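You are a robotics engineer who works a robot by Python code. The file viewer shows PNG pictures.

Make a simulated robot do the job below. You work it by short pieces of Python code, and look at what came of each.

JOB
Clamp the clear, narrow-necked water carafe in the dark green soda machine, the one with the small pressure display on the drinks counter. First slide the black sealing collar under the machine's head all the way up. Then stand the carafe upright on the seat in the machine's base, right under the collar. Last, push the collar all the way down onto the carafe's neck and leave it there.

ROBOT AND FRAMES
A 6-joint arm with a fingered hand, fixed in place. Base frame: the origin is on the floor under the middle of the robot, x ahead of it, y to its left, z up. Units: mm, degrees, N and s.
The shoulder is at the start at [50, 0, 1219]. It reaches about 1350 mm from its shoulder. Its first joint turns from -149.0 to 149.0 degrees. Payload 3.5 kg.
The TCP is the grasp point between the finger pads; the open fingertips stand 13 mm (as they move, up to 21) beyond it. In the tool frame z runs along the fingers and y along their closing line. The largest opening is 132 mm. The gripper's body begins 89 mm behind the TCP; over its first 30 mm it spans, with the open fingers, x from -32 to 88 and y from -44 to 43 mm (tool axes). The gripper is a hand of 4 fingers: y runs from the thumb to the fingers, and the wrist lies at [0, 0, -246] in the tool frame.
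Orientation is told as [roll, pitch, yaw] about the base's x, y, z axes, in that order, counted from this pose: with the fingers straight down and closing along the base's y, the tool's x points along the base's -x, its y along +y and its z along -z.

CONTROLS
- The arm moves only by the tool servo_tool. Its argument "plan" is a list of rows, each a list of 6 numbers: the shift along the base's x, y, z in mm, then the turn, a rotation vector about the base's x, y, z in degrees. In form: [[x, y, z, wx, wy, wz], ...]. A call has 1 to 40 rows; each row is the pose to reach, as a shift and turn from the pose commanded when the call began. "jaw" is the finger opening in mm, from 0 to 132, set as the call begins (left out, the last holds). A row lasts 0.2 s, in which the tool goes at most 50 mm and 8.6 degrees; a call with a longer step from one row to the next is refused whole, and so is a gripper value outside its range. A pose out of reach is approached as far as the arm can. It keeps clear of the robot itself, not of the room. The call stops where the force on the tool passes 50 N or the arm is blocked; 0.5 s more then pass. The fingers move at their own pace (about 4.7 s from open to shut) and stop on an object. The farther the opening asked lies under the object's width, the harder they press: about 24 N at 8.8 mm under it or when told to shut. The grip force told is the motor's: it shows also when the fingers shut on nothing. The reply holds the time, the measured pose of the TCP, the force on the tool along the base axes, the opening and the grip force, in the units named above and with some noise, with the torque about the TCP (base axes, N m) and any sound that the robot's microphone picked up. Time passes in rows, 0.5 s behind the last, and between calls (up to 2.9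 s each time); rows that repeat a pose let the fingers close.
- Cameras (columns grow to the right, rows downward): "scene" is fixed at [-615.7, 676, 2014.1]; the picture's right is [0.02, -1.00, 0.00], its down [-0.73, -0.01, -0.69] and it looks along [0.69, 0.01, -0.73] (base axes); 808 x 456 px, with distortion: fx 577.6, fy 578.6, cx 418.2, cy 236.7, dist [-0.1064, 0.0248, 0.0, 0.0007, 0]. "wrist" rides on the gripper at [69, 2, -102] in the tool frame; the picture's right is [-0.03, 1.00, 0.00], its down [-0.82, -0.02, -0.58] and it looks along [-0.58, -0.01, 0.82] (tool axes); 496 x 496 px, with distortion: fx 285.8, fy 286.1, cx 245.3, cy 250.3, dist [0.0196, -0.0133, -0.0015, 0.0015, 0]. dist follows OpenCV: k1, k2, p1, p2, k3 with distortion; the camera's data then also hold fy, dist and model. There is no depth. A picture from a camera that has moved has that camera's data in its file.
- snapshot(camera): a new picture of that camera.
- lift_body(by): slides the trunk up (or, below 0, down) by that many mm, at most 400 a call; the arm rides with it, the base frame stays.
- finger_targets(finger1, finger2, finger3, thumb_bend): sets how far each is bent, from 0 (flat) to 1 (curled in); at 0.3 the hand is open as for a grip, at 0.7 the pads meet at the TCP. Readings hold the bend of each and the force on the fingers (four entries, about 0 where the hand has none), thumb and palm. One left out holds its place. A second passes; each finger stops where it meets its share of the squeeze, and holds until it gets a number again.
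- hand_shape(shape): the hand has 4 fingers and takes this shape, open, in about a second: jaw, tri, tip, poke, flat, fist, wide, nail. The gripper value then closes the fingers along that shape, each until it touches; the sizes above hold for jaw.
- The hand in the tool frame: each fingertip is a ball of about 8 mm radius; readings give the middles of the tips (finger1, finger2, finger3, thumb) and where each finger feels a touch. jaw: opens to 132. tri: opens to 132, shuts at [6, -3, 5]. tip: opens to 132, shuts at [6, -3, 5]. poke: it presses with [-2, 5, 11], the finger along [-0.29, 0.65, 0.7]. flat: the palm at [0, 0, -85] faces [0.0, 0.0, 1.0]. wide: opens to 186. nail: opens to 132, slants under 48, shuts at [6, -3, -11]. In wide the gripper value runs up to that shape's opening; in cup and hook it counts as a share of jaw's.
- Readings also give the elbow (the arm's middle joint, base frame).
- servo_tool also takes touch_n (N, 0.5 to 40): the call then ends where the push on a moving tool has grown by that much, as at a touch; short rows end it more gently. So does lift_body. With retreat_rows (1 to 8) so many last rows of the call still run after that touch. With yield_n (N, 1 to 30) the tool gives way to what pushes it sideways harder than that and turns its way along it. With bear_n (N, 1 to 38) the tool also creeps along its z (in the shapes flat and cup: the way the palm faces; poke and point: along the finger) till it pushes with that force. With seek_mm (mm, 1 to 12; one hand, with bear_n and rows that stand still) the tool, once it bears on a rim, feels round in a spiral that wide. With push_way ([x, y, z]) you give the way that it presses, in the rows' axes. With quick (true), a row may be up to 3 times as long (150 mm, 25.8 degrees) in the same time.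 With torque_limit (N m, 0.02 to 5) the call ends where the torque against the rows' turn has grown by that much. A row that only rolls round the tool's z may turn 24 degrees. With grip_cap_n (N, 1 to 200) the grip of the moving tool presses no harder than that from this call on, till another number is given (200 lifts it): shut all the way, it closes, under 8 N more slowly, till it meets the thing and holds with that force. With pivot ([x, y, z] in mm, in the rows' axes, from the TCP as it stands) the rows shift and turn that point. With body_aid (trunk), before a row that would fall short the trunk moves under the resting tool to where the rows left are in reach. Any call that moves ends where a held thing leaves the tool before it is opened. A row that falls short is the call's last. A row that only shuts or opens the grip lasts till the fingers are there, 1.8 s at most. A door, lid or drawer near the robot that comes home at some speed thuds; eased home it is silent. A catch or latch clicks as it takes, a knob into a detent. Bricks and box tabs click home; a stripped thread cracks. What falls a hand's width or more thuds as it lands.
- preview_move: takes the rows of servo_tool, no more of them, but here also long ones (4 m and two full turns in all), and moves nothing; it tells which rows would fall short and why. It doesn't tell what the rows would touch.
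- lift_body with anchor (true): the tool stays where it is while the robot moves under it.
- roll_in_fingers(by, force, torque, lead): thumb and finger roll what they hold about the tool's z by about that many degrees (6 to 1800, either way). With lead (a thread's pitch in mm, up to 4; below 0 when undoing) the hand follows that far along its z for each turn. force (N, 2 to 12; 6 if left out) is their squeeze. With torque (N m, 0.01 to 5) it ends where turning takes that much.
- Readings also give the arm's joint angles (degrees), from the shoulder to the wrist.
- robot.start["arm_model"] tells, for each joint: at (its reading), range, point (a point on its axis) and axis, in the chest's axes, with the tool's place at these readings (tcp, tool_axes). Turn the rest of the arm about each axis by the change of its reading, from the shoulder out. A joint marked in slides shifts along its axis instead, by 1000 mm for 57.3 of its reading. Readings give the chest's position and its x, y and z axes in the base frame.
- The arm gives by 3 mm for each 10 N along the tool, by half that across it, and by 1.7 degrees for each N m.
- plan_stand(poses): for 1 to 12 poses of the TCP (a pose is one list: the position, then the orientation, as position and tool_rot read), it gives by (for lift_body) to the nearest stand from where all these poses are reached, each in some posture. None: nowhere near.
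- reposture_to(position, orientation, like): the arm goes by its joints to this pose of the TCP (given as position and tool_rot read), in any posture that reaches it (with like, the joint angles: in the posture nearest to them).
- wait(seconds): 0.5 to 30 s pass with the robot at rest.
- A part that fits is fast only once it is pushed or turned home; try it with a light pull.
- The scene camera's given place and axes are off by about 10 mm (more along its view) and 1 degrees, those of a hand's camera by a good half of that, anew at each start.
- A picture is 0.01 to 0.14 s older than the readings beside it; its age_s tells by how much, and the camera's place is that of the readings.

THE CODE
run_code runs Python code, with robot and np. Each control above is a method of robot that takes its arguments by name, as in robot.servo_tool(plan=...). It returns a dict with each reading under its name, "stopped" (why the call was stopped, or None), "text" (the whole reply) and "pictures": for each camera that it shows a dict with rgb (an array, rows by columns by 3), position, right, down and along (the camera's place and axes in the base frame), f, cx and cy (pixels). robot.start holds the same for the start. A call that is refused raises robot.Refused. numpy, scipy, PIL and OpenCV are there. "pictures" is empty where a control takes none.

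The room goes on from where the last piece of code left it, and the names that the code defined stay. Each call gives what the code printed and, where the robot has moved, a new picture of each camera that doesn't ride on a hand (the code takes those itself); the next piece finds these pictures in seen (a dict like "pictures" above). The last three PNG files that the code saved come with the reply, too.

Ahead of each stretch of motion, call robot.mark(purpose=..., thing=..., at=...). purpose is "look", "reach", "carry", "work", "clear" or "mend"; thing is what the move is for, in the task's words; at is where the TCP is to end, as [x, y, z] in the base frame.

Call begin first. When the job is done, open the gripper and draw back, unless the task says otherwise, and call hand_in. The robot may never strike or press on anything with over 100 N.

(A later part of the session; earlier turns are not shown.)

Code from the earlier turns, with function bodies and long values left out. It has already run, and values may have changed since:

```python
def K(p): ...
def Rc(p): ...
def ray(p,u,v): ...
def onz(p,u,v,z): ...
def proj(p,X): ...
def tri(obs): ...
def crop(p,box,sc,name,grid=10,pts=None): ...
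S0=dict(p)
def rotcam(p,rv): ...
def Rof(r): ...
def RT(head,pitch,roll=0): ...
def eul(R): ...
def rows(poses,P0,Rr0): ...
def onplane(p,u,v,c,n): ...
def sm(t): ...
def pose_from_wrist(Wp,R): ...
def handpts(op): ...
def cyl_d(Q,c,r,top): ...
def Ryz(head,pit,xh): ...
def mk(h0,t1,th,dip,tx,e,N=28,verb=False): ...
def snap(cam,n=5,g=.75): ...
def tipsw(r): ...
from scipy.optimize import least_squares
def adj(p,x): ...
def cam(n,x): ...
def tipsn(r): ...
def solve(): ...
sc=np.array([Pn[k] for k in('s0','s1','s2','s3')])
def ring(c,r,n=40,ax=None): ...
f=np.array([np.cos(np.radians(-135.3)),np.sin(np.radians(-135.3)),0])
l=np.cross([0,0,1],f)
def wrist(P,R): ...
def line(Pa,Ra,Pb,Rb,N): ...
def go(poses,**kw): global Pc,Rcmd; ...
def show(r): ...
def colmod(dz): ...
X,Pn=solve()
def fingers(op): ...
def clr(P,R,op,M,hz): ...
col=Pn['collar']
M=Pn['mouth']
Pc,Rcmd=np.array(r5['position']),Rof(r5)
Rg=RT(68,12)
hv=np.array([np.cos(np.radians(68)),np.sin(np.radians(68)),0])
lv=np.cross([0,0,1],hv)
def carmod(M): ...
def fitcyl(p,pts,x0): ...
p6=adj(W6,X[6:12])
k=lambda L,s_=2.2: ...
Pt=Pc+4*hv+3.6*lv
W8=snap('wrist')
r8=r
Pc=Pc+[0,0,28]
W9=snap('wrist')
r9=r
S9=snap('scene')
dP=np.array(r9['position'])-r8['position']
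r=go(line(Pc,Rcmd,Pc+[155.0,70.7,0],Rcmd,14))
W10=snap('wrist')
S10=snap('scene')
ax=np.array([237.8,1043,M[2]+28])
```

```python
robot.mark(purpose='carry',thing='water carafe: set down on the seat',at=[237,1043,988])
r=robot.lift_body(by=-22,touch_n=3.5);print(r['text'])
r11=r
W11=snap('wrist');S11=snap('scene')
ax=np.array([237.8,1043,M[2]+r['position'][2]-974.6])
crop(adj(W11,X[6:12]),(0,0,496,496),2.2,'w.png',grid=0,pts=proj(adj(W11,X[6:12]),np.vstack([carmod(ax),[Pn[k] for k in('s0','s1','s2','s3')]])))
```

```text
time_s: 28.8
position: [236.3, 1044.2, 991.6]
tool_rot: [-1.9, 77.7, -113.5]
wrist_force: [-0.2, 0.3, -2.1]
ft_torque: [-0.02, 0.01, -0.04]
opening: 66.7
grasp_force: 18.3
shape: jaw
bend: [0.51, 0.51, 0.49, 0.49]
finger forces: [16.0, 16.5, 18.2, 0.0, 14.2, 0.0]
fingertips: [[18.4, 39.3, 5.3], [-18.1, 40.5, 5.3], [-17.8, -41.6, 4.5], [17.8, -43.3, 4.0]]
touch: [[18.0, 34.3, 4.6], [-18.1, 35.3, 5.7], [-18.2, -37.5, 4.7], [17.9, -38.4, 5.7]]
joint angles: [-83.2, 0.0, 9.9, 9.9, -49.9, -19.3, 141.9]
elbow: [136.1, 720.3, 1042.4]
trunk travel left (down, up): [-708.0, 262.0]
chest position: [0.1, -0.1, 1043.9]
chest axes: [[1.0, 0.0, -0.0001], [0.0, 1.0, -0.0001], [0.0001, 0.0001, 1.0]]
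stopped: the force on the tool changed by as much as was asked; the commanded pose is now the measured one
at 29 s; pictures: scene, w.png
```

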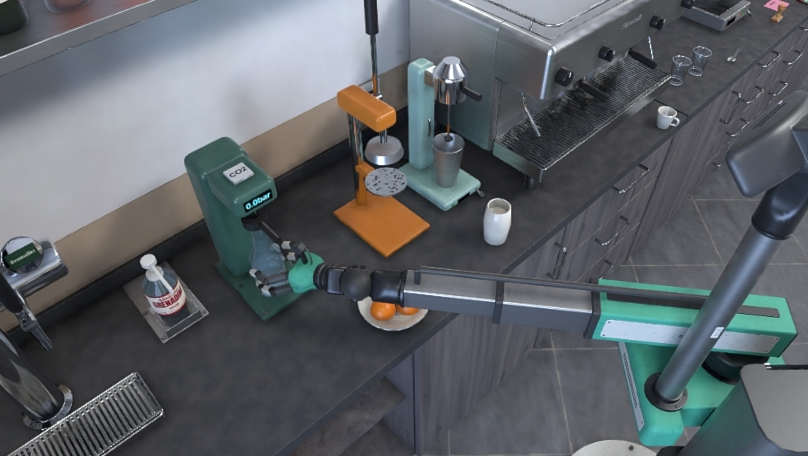

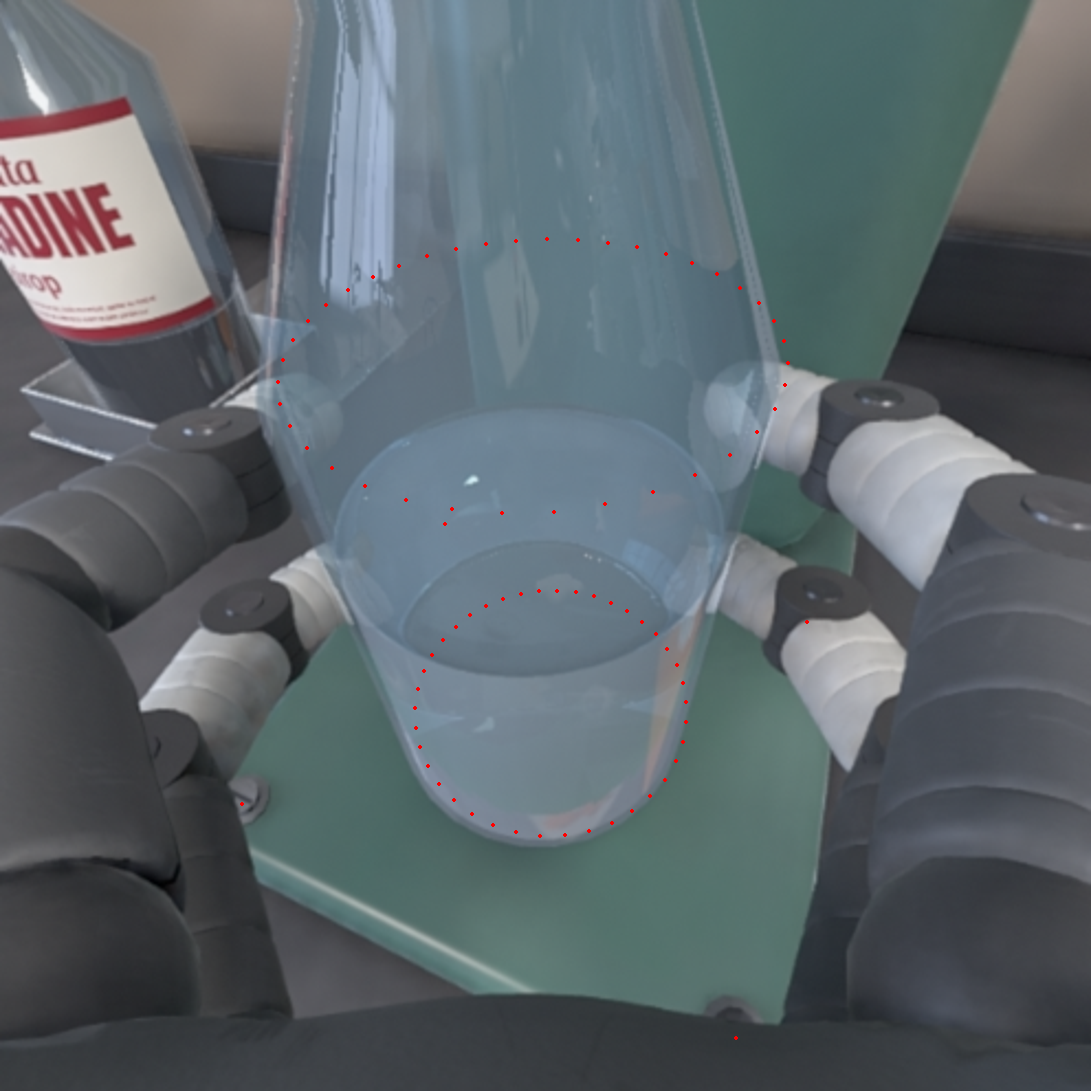

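```python
p11=adj(W11,X[6:12]);p10=adj(W10,X[6:12])
crop(p11,(90,160,370,480),3.5,'a.png',grid=20)
for pp,s3,s2 in((p10,(262,819),(716,1030)),(p11,(246,800),(733,1021))):
    print([onz(pp,u/2.2-.5,v/2.2-.5,916.8)-Pn[n] for n,(u,v) in(('s3',s3),('s2',s2))])
    rs=fitcyl(pp,k([(272,450),(352,620),(410,760),(770,420),(712,610),(682,755)]),0)
    for rad in(37.5,38.5):
        so=least_squares(lambda x:rs(np.r_[x,rad]),[237,1043]);print(rad,so.x,so.fun)
    print('near bottom edge',onz(pp,545/2.2-.5,847/2.2-.5,916+(12 if pp is p10 else 0))+38*hv)
print(np.mean([Pn[k_] for k_ in('s0','s1','s2','s3')],0),col)
crop(adj(S11,X[:6]),(230,200,300,270),14,'b.png',grid=0,pts=proj(adj(S11,X[:6]),np.vstack([ring([238.7,1043.2,1095.5],20.3,20),ring([238.7,1043.2,1132.7],27.5,20)])))
crop(adj(S0,X[:6]),(250,270,320,340),14,'c.png',grid=0,pts=proj(adj(S0,X[:6]),ring(M,20.3,20)))
```

```text
[array([ 2. , -1.1, -0. ]), array([ 0.6,  2.1, -0. ])]
37.5 [ 236.1 1041.3] [ 0.3 -0.4  0.1 -0.3 -1.   1.2]
38.5 [ 236.8 1043.4] [ 0.3 -0.5  0.1 -0.3 -1.   1.3]
near bottom edge [ 236.7 1042.9  928. ]
[array([ 1.1,  0.6, -0. ]), array([ 1. ,  2.5, -0. ])]
37.5 [ 235.3 1041.9] [ 0.1 -0.5  0.3 -0.2 -1.   1.1]
38.5 [ 236.1 1044.1] [ 0.1 -0.5  0.3 -0.2 -1.   1.2]
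near bottom edge [ 235.7 1043.8  916. ]
[ 236.8 1042.1  916.8] [ 238.7 1043.2 1126.7]
at 29 s; pictures: a.png, b.png, c.png
```

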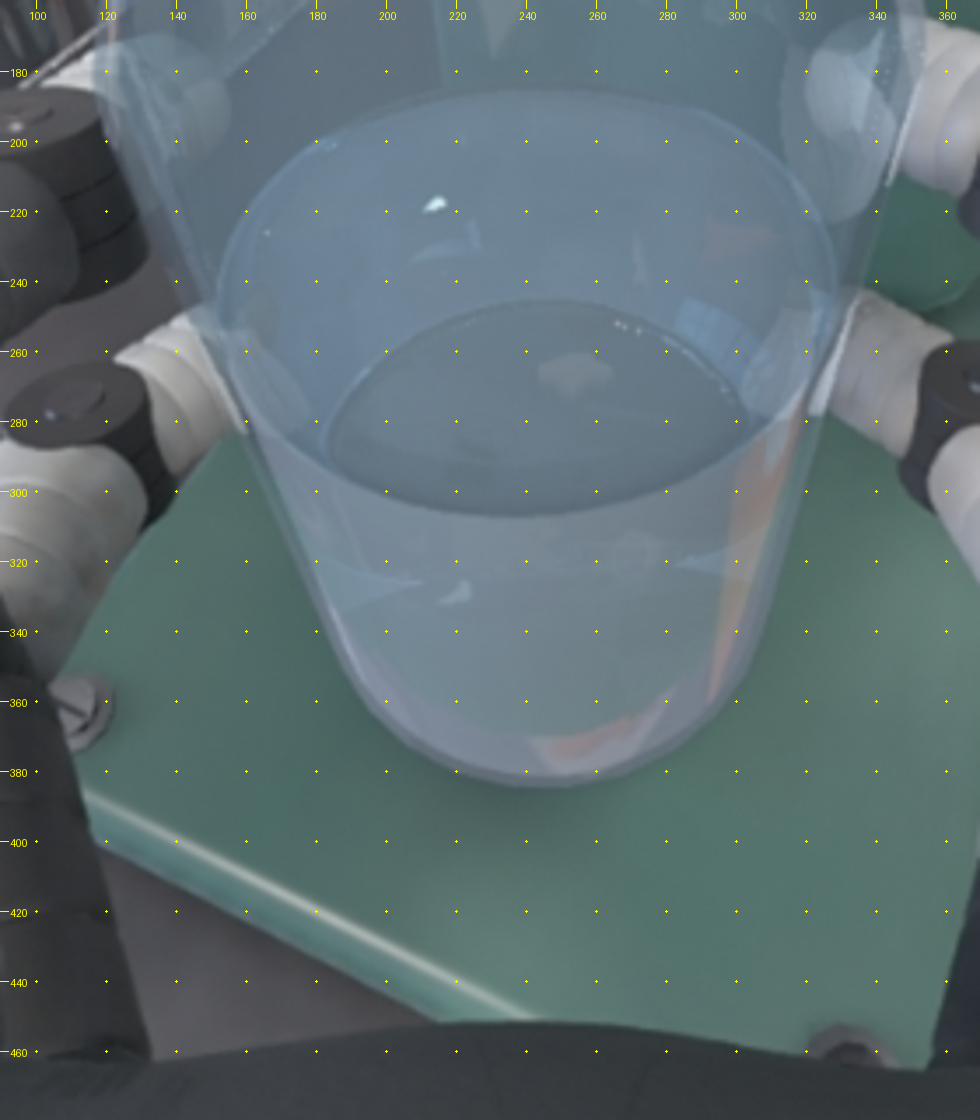

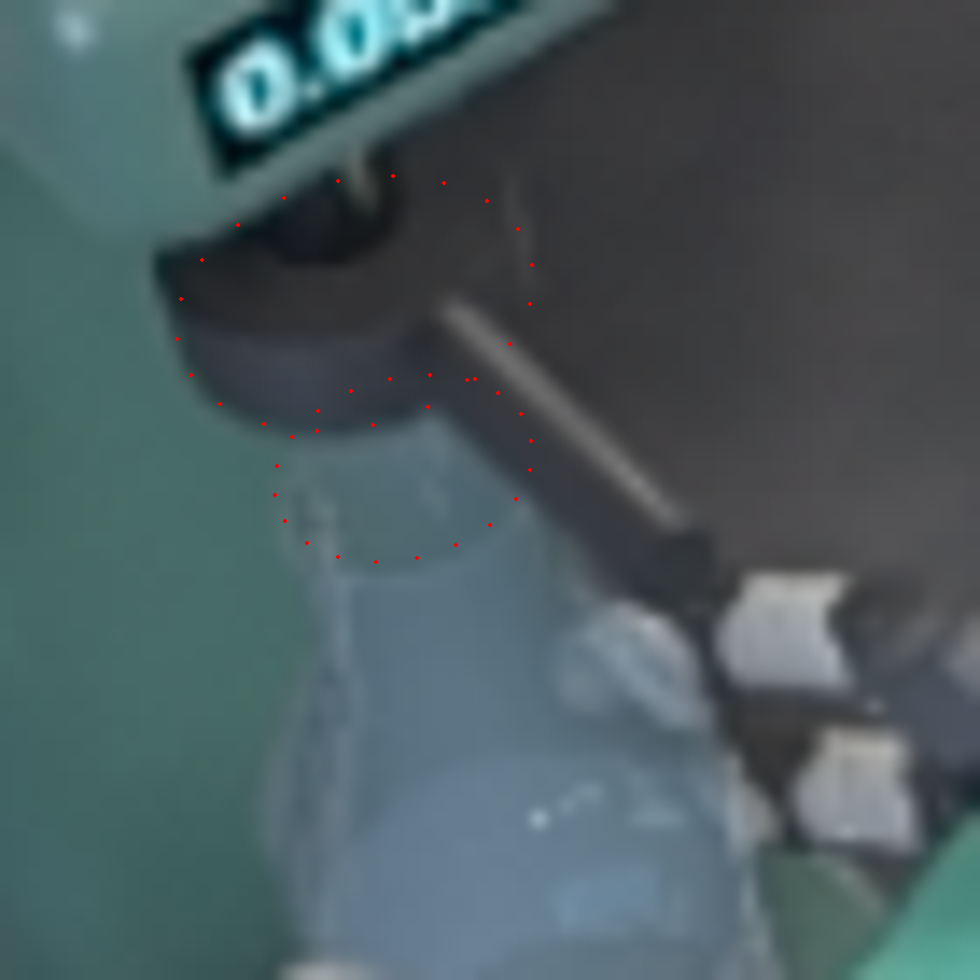

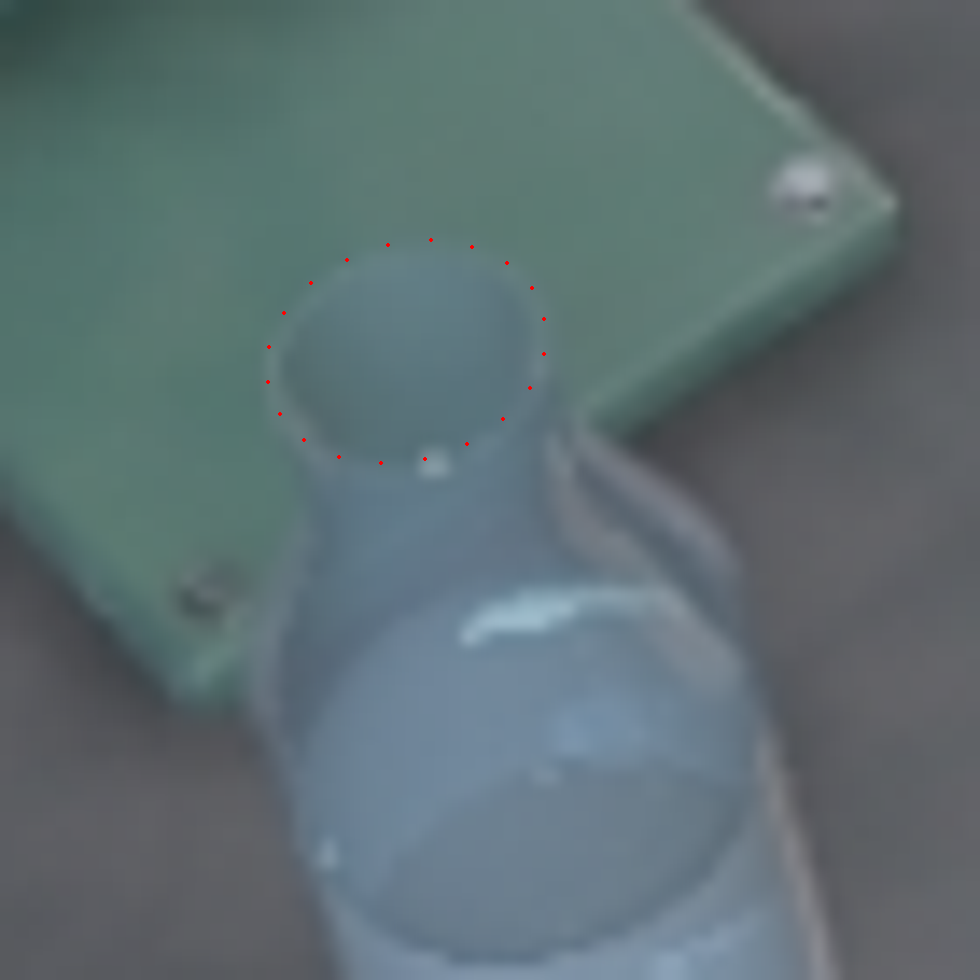

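```python
Pc=np.array([236.3,1043.8,991.4]);Rcmd=Rg
Pb=Pc-124*hv
robot.mark(purpose='clear',thing='water carafe: let go and draw back',at=Pb.tolist())
r=go([(Pc,Rcmd)]*4+line(Pc,Rcmd,Pb,Rcmd,9),jaw=98);show(r)
W12=snap('wrist');r12=r;S12=snap('scene')
ax=np.array([237.5,1043,1095.5])
crop(adj(W12,X[6:12]),(0,0,496,496),2.2,'w.png',grid=0,pts=proj(adj(W12,X[6:12]),np.vstack([carmod(ax),[Pn[k_] for k_ in('s0','s1','s2','s3')]])))
print([clr(np.array(r['position'])+[0,0,dz],Rof(r),98,ax,1146) for dz in range(0,200,15)])
# head's front lower edge from the earlier wrist picture, for a few assumed offsets
for rr in(40,45,50):print(rr,onplane(p6,900/2.2,42/2.2,col+f*rr,f),onplane(adj(S0,X[:6]),259,207.5,col+f*rr,f))
```

```text
{'stopped': None, 'position': [189.3, 928.9, 990.7], 'tool_rot': [-1.3, 77.4, -113.1], 'wrist_force': [0.2, 1.2, -0.3], 'ft_torque': [0.01, 0.02, -0.01], 'opening': 96.1, 'grasp_force': 0.0, 'finger forces': [0.0, 0.1, 0.0, 0.1, 0.0, 0.0], 'chest position': [0.1, -0.2, 1044.0]}
[(82, 123), (82, 117), (83, 103), (86, 89), (90, 76), (92, 63), (96, 52), (101, 42), (104, 35), (107, 31), (109, 32), (114, 38), (120, 38), (127, 42)]
40 [ 201.7 1023.7 1200.2] [ 210.9 1014.4 1200.8]
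45 [ 198.1 1020.3 1201. ] [ 205.9 1012.4 1205.7]
50 [ 194.5 1016.9 1201.8] [ 200.9 1010.3 1210.5]
at 34 s; pictures: scene, w.png
```

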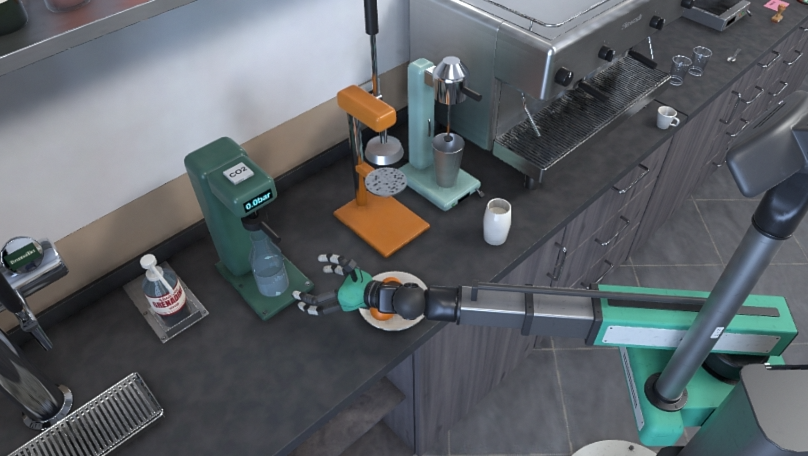

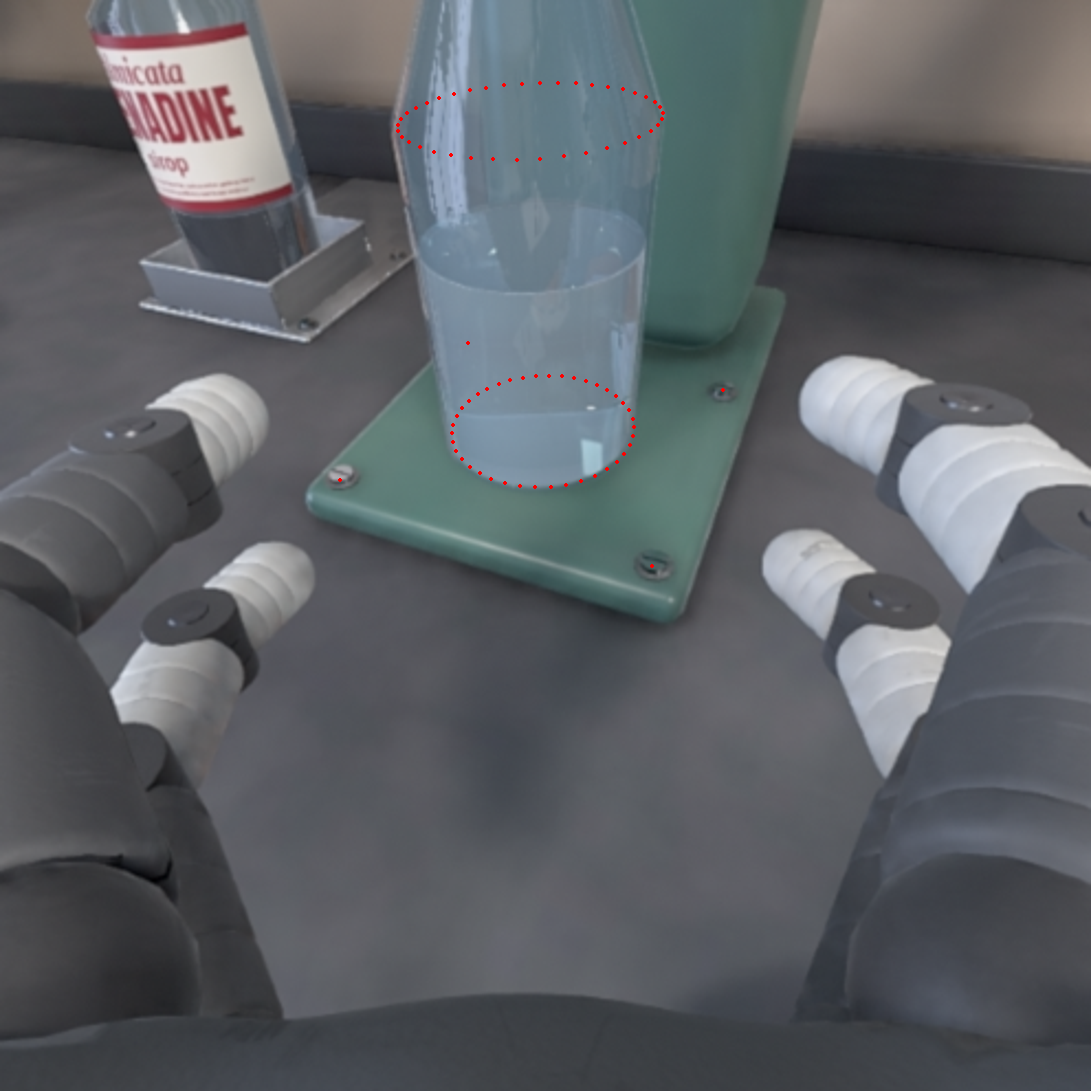

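```python
low=np.array([col[0]-.8,col[1],1168])+73*f
Pd=low-Rg@[-18,0,5];print(Pd)
robot.mark(purpose='reach',thing='black sealing collar (top of its handle)',at=Pd.tolist())
r=robot.lift_body(by=195.5);show(r)
Pc=Pc+[0,0,195.5]
W13=snap('wrist');r13=r;S13=snap('scene')
crop(adj(W13,X[6:12]),(100,0,400,330),3.3,'w.png',grid=0,pts=proj(adj(W13,X[6:12]),np.vstack([carmod(ax),colmod(25)])))
```

```text
[ 185.6  990.8 1186.6]
{'stopped': None, 'position': [189.0, 929.2, 1185.4], 'tool_rot': [-1.3, 77.8, -113.1], 'wrist_force': [-0.6, 0.4, -0.4], 'ft_torque': [0.03, -0.01, -0.01], 'opening': 96.1, 'grasp_force': 0.1, 'finger forces': [0.1, 0.0, 0.0, 0.0, 0.0, 0.1], 'chest position': [-0.2, 0.3, 1238.1]}
at 36 s; pictures: scene, w.png
```

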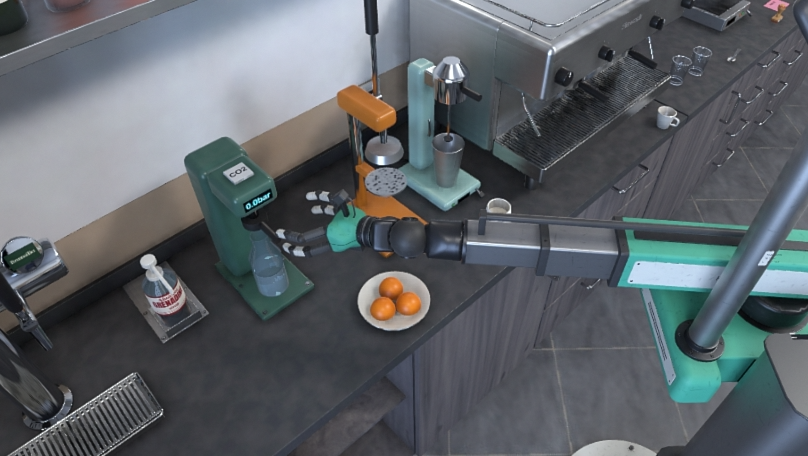

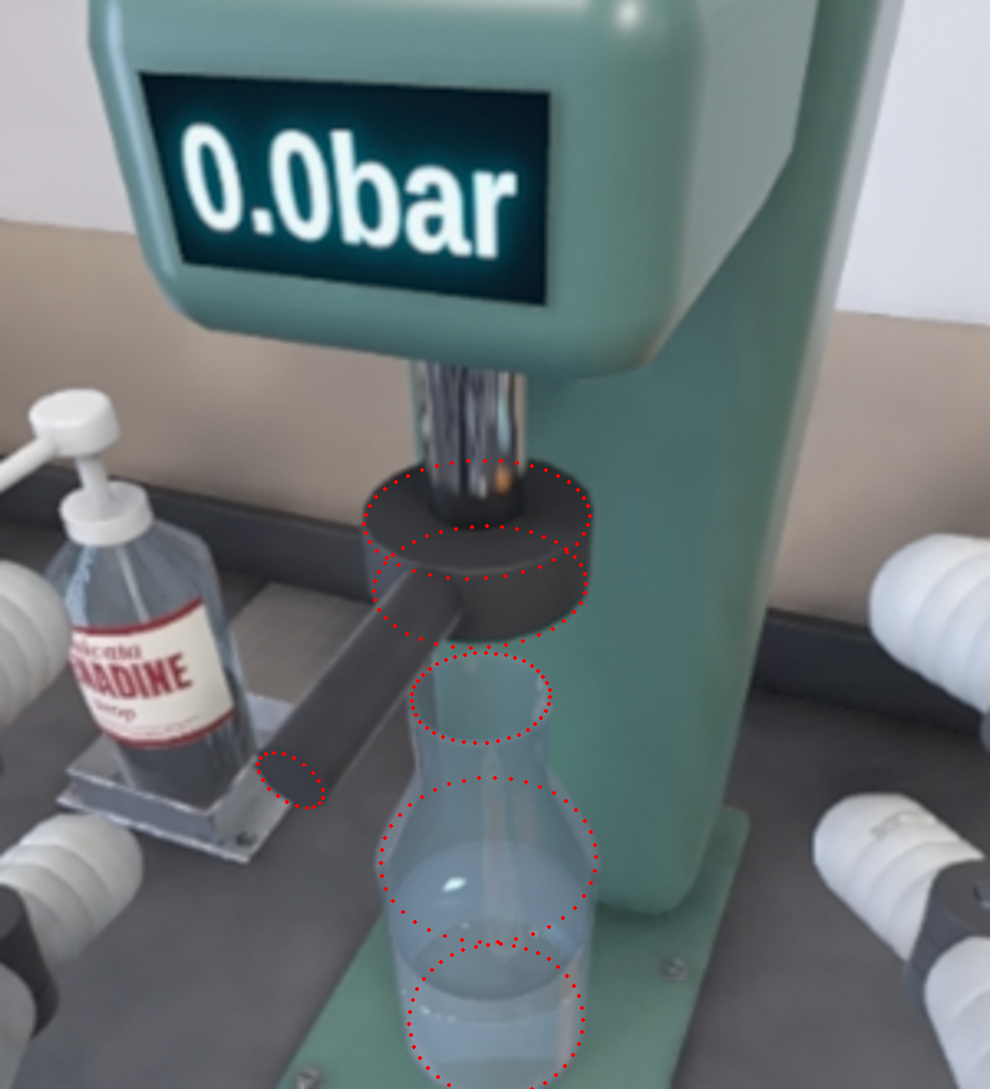

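```python
robot.mark(purpose='reach',thing='black sealing collar (top of its handle)',at=Pd.tolist())
r=go(line(Pc,Rcmd,Pd+[.6,0,0],Rcmd,17),jaw=0);show(r)
W14=snap('wrist');r14=r
print(tipsw(r),[(round((t-col)@f,1),round((t-col)@l,1)) for t in tipsw(r)])
crop(adj(W14,X[6:12]),(100,0,400,400),2.7,'w.png',grid=0,pts=proj(adj(W14,X[6:12]),np.vstack([colmod(25)])))
```

```text
{'stopped': None, 'position': [186.7, 989.8, 1186.1], 'tool_rot': [-1.4, 77.7, -113.2], 'wrist_force': [-0.1, -0.2, 0.3], 'ft_torque': [0.02, -0.02, 0.01], 'opening': 1.0, 'grasp_force': 3.0, 'finger forces': [0.1, 0.1, 0.0, 0.1, 0.1, 0.0], 'chest position': [-0.2, 0.3, 1238.1]}
[[ 194.1  995.5 1202. ]
 [ 193.6  988.3 1167.4]
 [ 181.5  993.2 1167.7]
 [ 183.4 1000.7 1202.3]] [(np.float64(65.2), np.float64(2.6)), (np.float64(70.7), np.float64(7.4)), (np.float64(75.9), np.float64(-4.7)), (np.float64(69.3), np.float64(-8.7))]
at 44 s; pictures: scene, w.png
```

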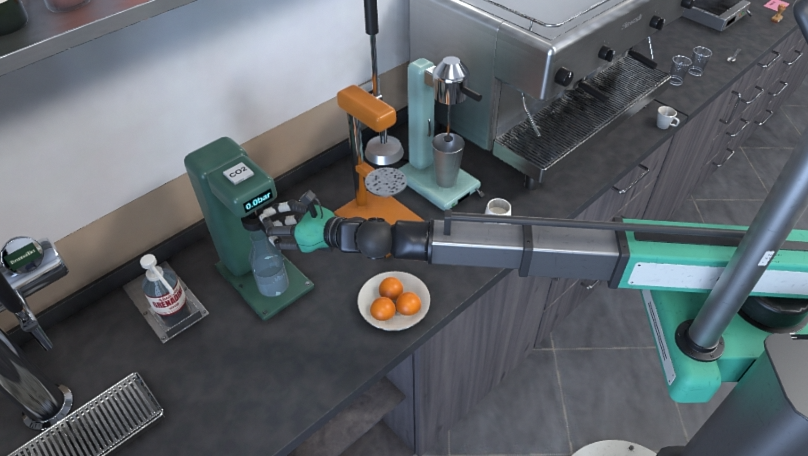

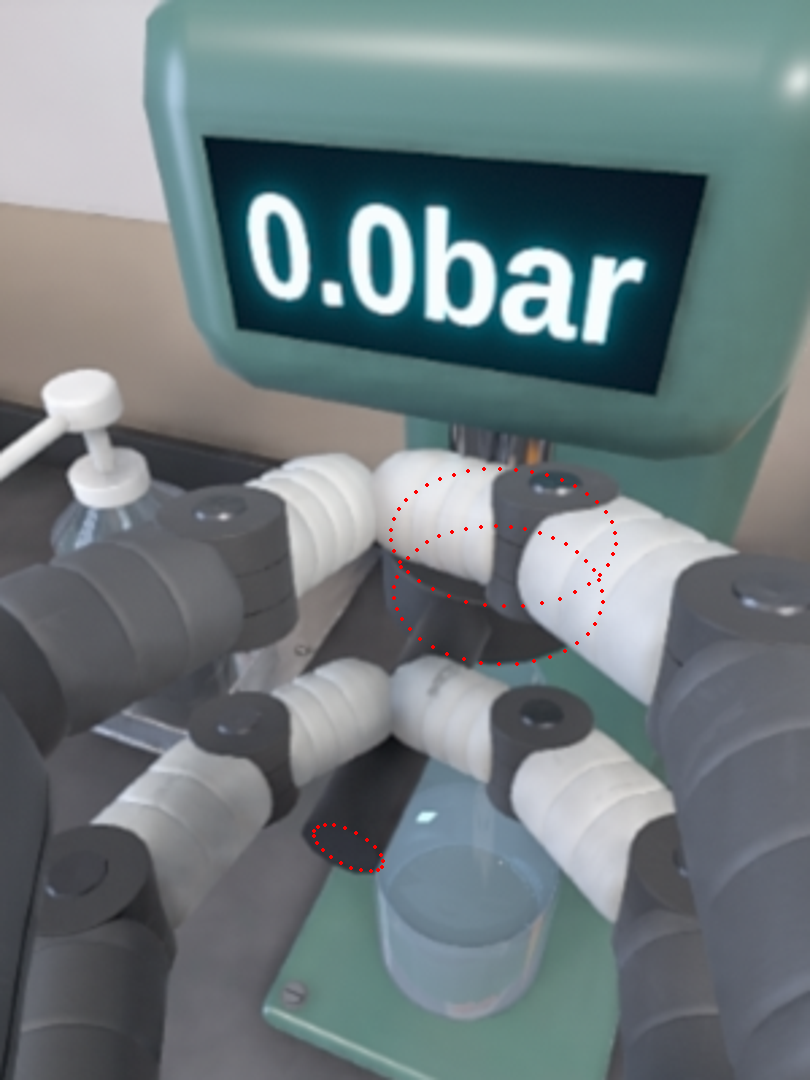

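```python
robot.mark(purpose='work',thing="black sealing collar: push all the way down onto the carafe's neck",at=[186,990,1138])
r=robot.lift_body(by=-65,touch_n=20);print(r['text'])
W15=snap('wrist');r15=r;S15=snap('scene')
dz=r['position'][2]-18.6-13.5-1121;print(dz)
crop(adj(W15,X[6:12]),(100,0,400,400),2.7,'w.png',grid=0,pts=proj(adj(W15,X[6:12]),np.vstack([colmod(dz),carmod(ax)[40:]])))
crop(adj(S15,X[:6]),(210,190,340,320),7,'a.png',grid=0,pts=proj(adj(S15,X[:6]),np.vstack([carmod(ax)[40::2],colmod(dz)[::2]])))
```

```text
time_s: 47.6
position: [186.2, 988.8, 1140.2]
tool_rot: [-0.4, 78.5, -111.8]
wrist_force: [0.4, -0.6, 7.7]
ft_torque: [-0.01, -0.03, -0.02]
opening: 1.0
grasp_force: 3.2
shape: jaw
bend: [0.71, 0.7, 0.71, 0.69]
finger forces: [0.1, 5.1, 6.7, 0.0, 0.0, 0.0]
fingertips: [[17.3, 4.7, 4.5], [-18.0, 7.1, 5.1], [-17.8, -6.0, 5.1], [17.7, -7.2, 5.2]]
touch: [-, [-21.7, 4.8, 11.5], [-23.4, -4.5, 4.7], -]
joint angles: [-86.4, 0.0, 8.2, 8.2, -56.5, -21.2, 148.3]
elbow: [91.5, 665.6, 1190.9]
trunk travel left (down, up): [-855.0, 115.0]
chest position: [0.7, -0.1, 1187.4]
chest axes: [[1.0, 0.0, 0.0001], [0.0, 1.0, 0.0009], [-0.0001, -0.0009, 1.0]]
stopped: the force on the tool changed by as much as was asked; the commanded pose is now the measured one
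-12.899999999999864
at 48 s; pictures: scene, w.png, a.png
```

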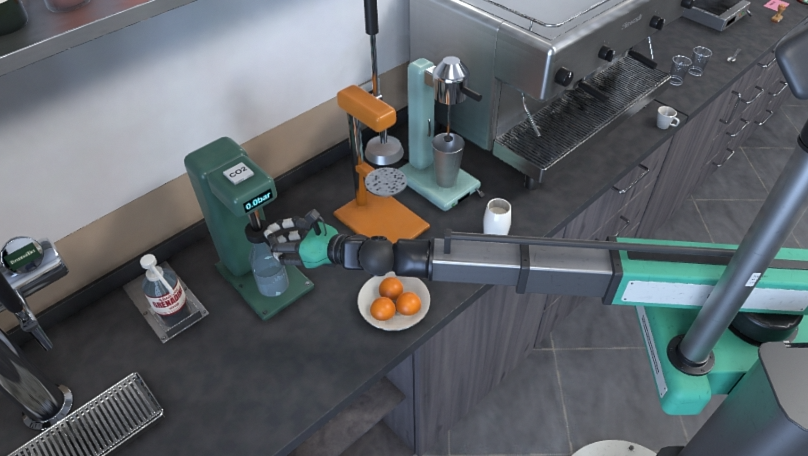

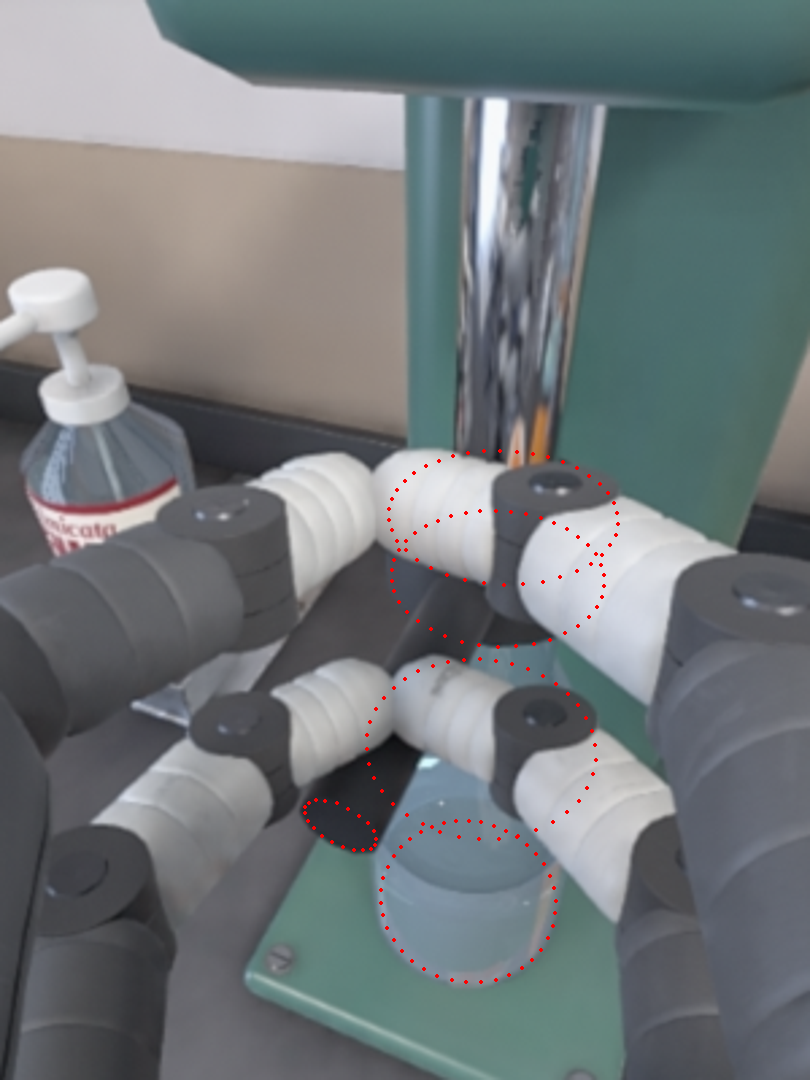

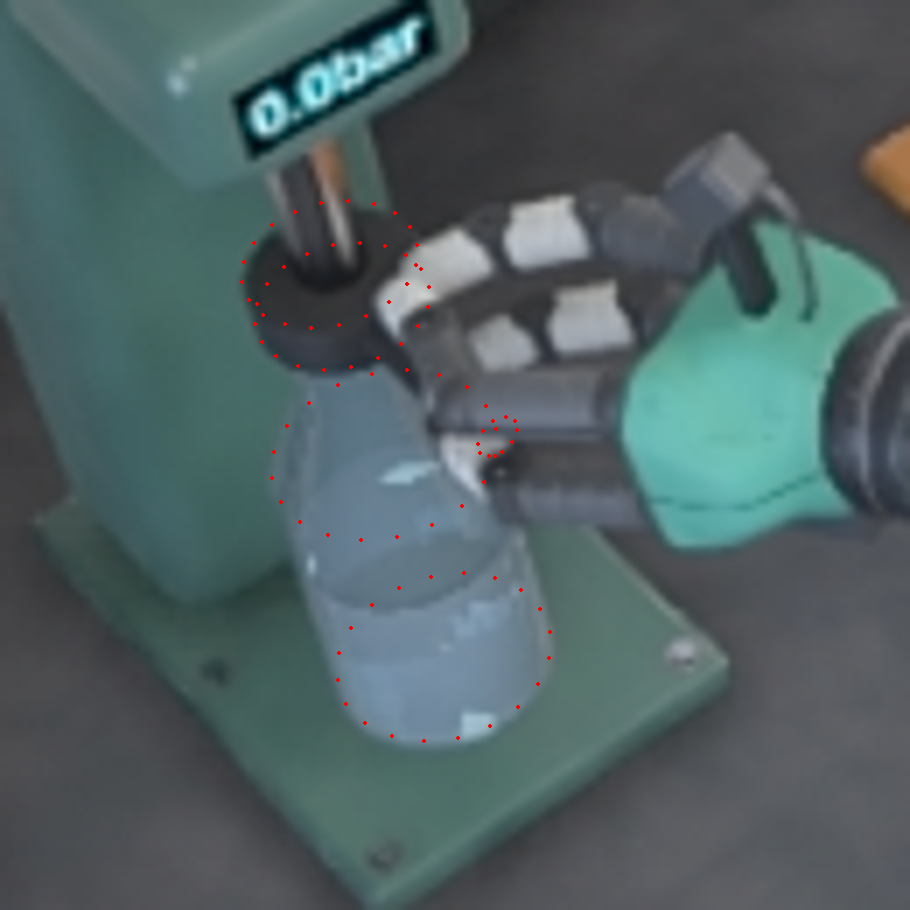

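```python
Pc,Rcmd=np.array(r15['position']),Rof(r15)
zw=wrist(Pc,Rcmd)[2];p0=np.degrees(np.arcsin(-Rcmd[2,2]));N=14;poses=[]
for i in range(1,N+1):
    t=i/N;R=RT(68.5,p0-2.4*sm(t/.18));P=Pc-hv*135*sm((t-.08)/.92);P[2]=zw+246.3*R[2,2];poses.append((P,R))
robot.mark(purpose='clear',thing='black sealing collar: let go and draw back',at=poses[-1][0].tolist())
r=go(poses,jaw=132);print(r['text'])
W16=snap('wrist');S16=snap('scene')
crop(adj(W16,X[6:12]),(200,0,400,260),4.2,'w.png',grid=0)
crop(adj(W16,X[6:12]),(200,0,400,260),4.2,'b.png',grid=0,pts=proj(adj(W16,X[6:12]),np.vstack([colmod(dz)[::2],carmod(ax)[40::2]])))
crop(adj(S16,X[:6]),(210,190,340,320),7,'a.png',grid=0,pts=proj(adj(S16,X[:6]),np.vstack([carmod(ax)[40::2],colmod(dz)[::2]])))
```

```text
time_s: 50.6
position: [134.8, 867.1, 1149.4]
tool_rot: [-1.5, 80.6, -113.0]
wrist_force: [0.4, 0.4, -0.2]
ft_torque: [0.01, -0.02, -0.01]
opening: 131.9
grasp_force: 0.2
shape: jaw
bend: [0.3, 0.3, 0.3, 0.3]
finger forces: [0.0, 0.0, 0.0, 0.0, 0.1, 0.1]
fingertips: [[18.3, 73.4, 5.1], [-17.8, 74.3, 4.4], [-18.0, -74.6, 5.7], [17.5, -74.0, 5.8]]
joint angles: [-90.5, 0.0, 4.6, 4.6, -66.2, -23.8, 158.2]
elbow: [49.5, 541.3, 1189.1]
joints allow a turn about the tool's z of: [10.0, -330.0]
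trunk travel left (down, up): [-855.0, 115.0]
chest position: [-0.3, -0.2, 1188.7]
chest axes: [[1.0, 0.0, 0.0], [0.0, 1.0, 0.0], [0.0, 0.0, 1.0]]
at 51 s; pictures: scene, w.png, b.png, a.png
```

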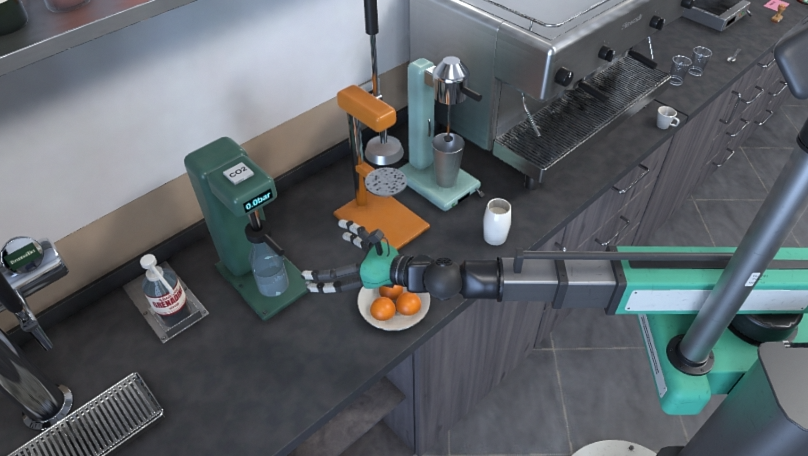

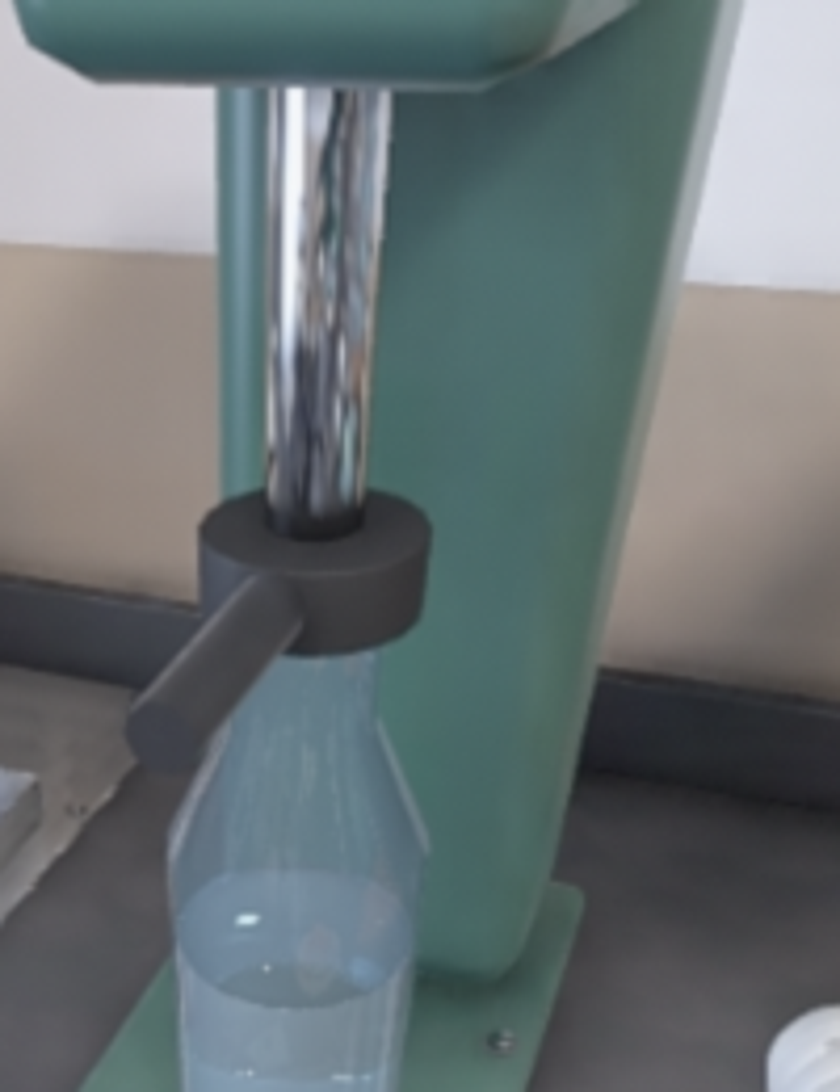

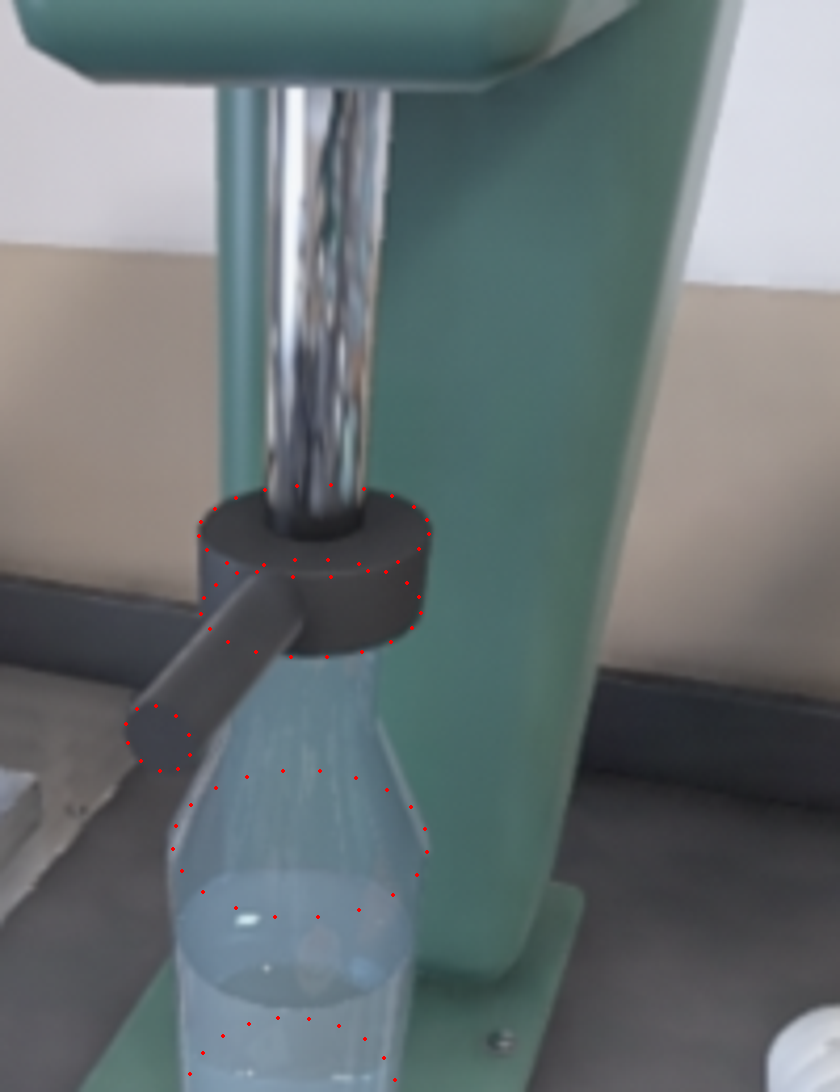

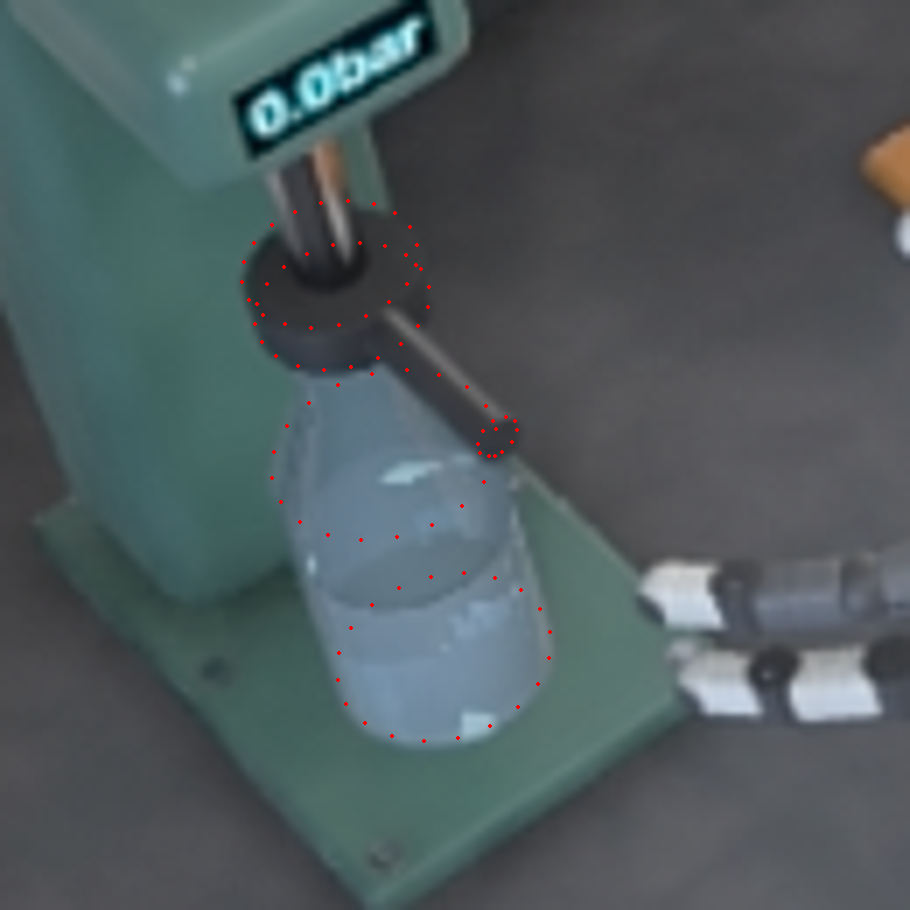

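Request:
hand_in()

```text
Handed in.
```

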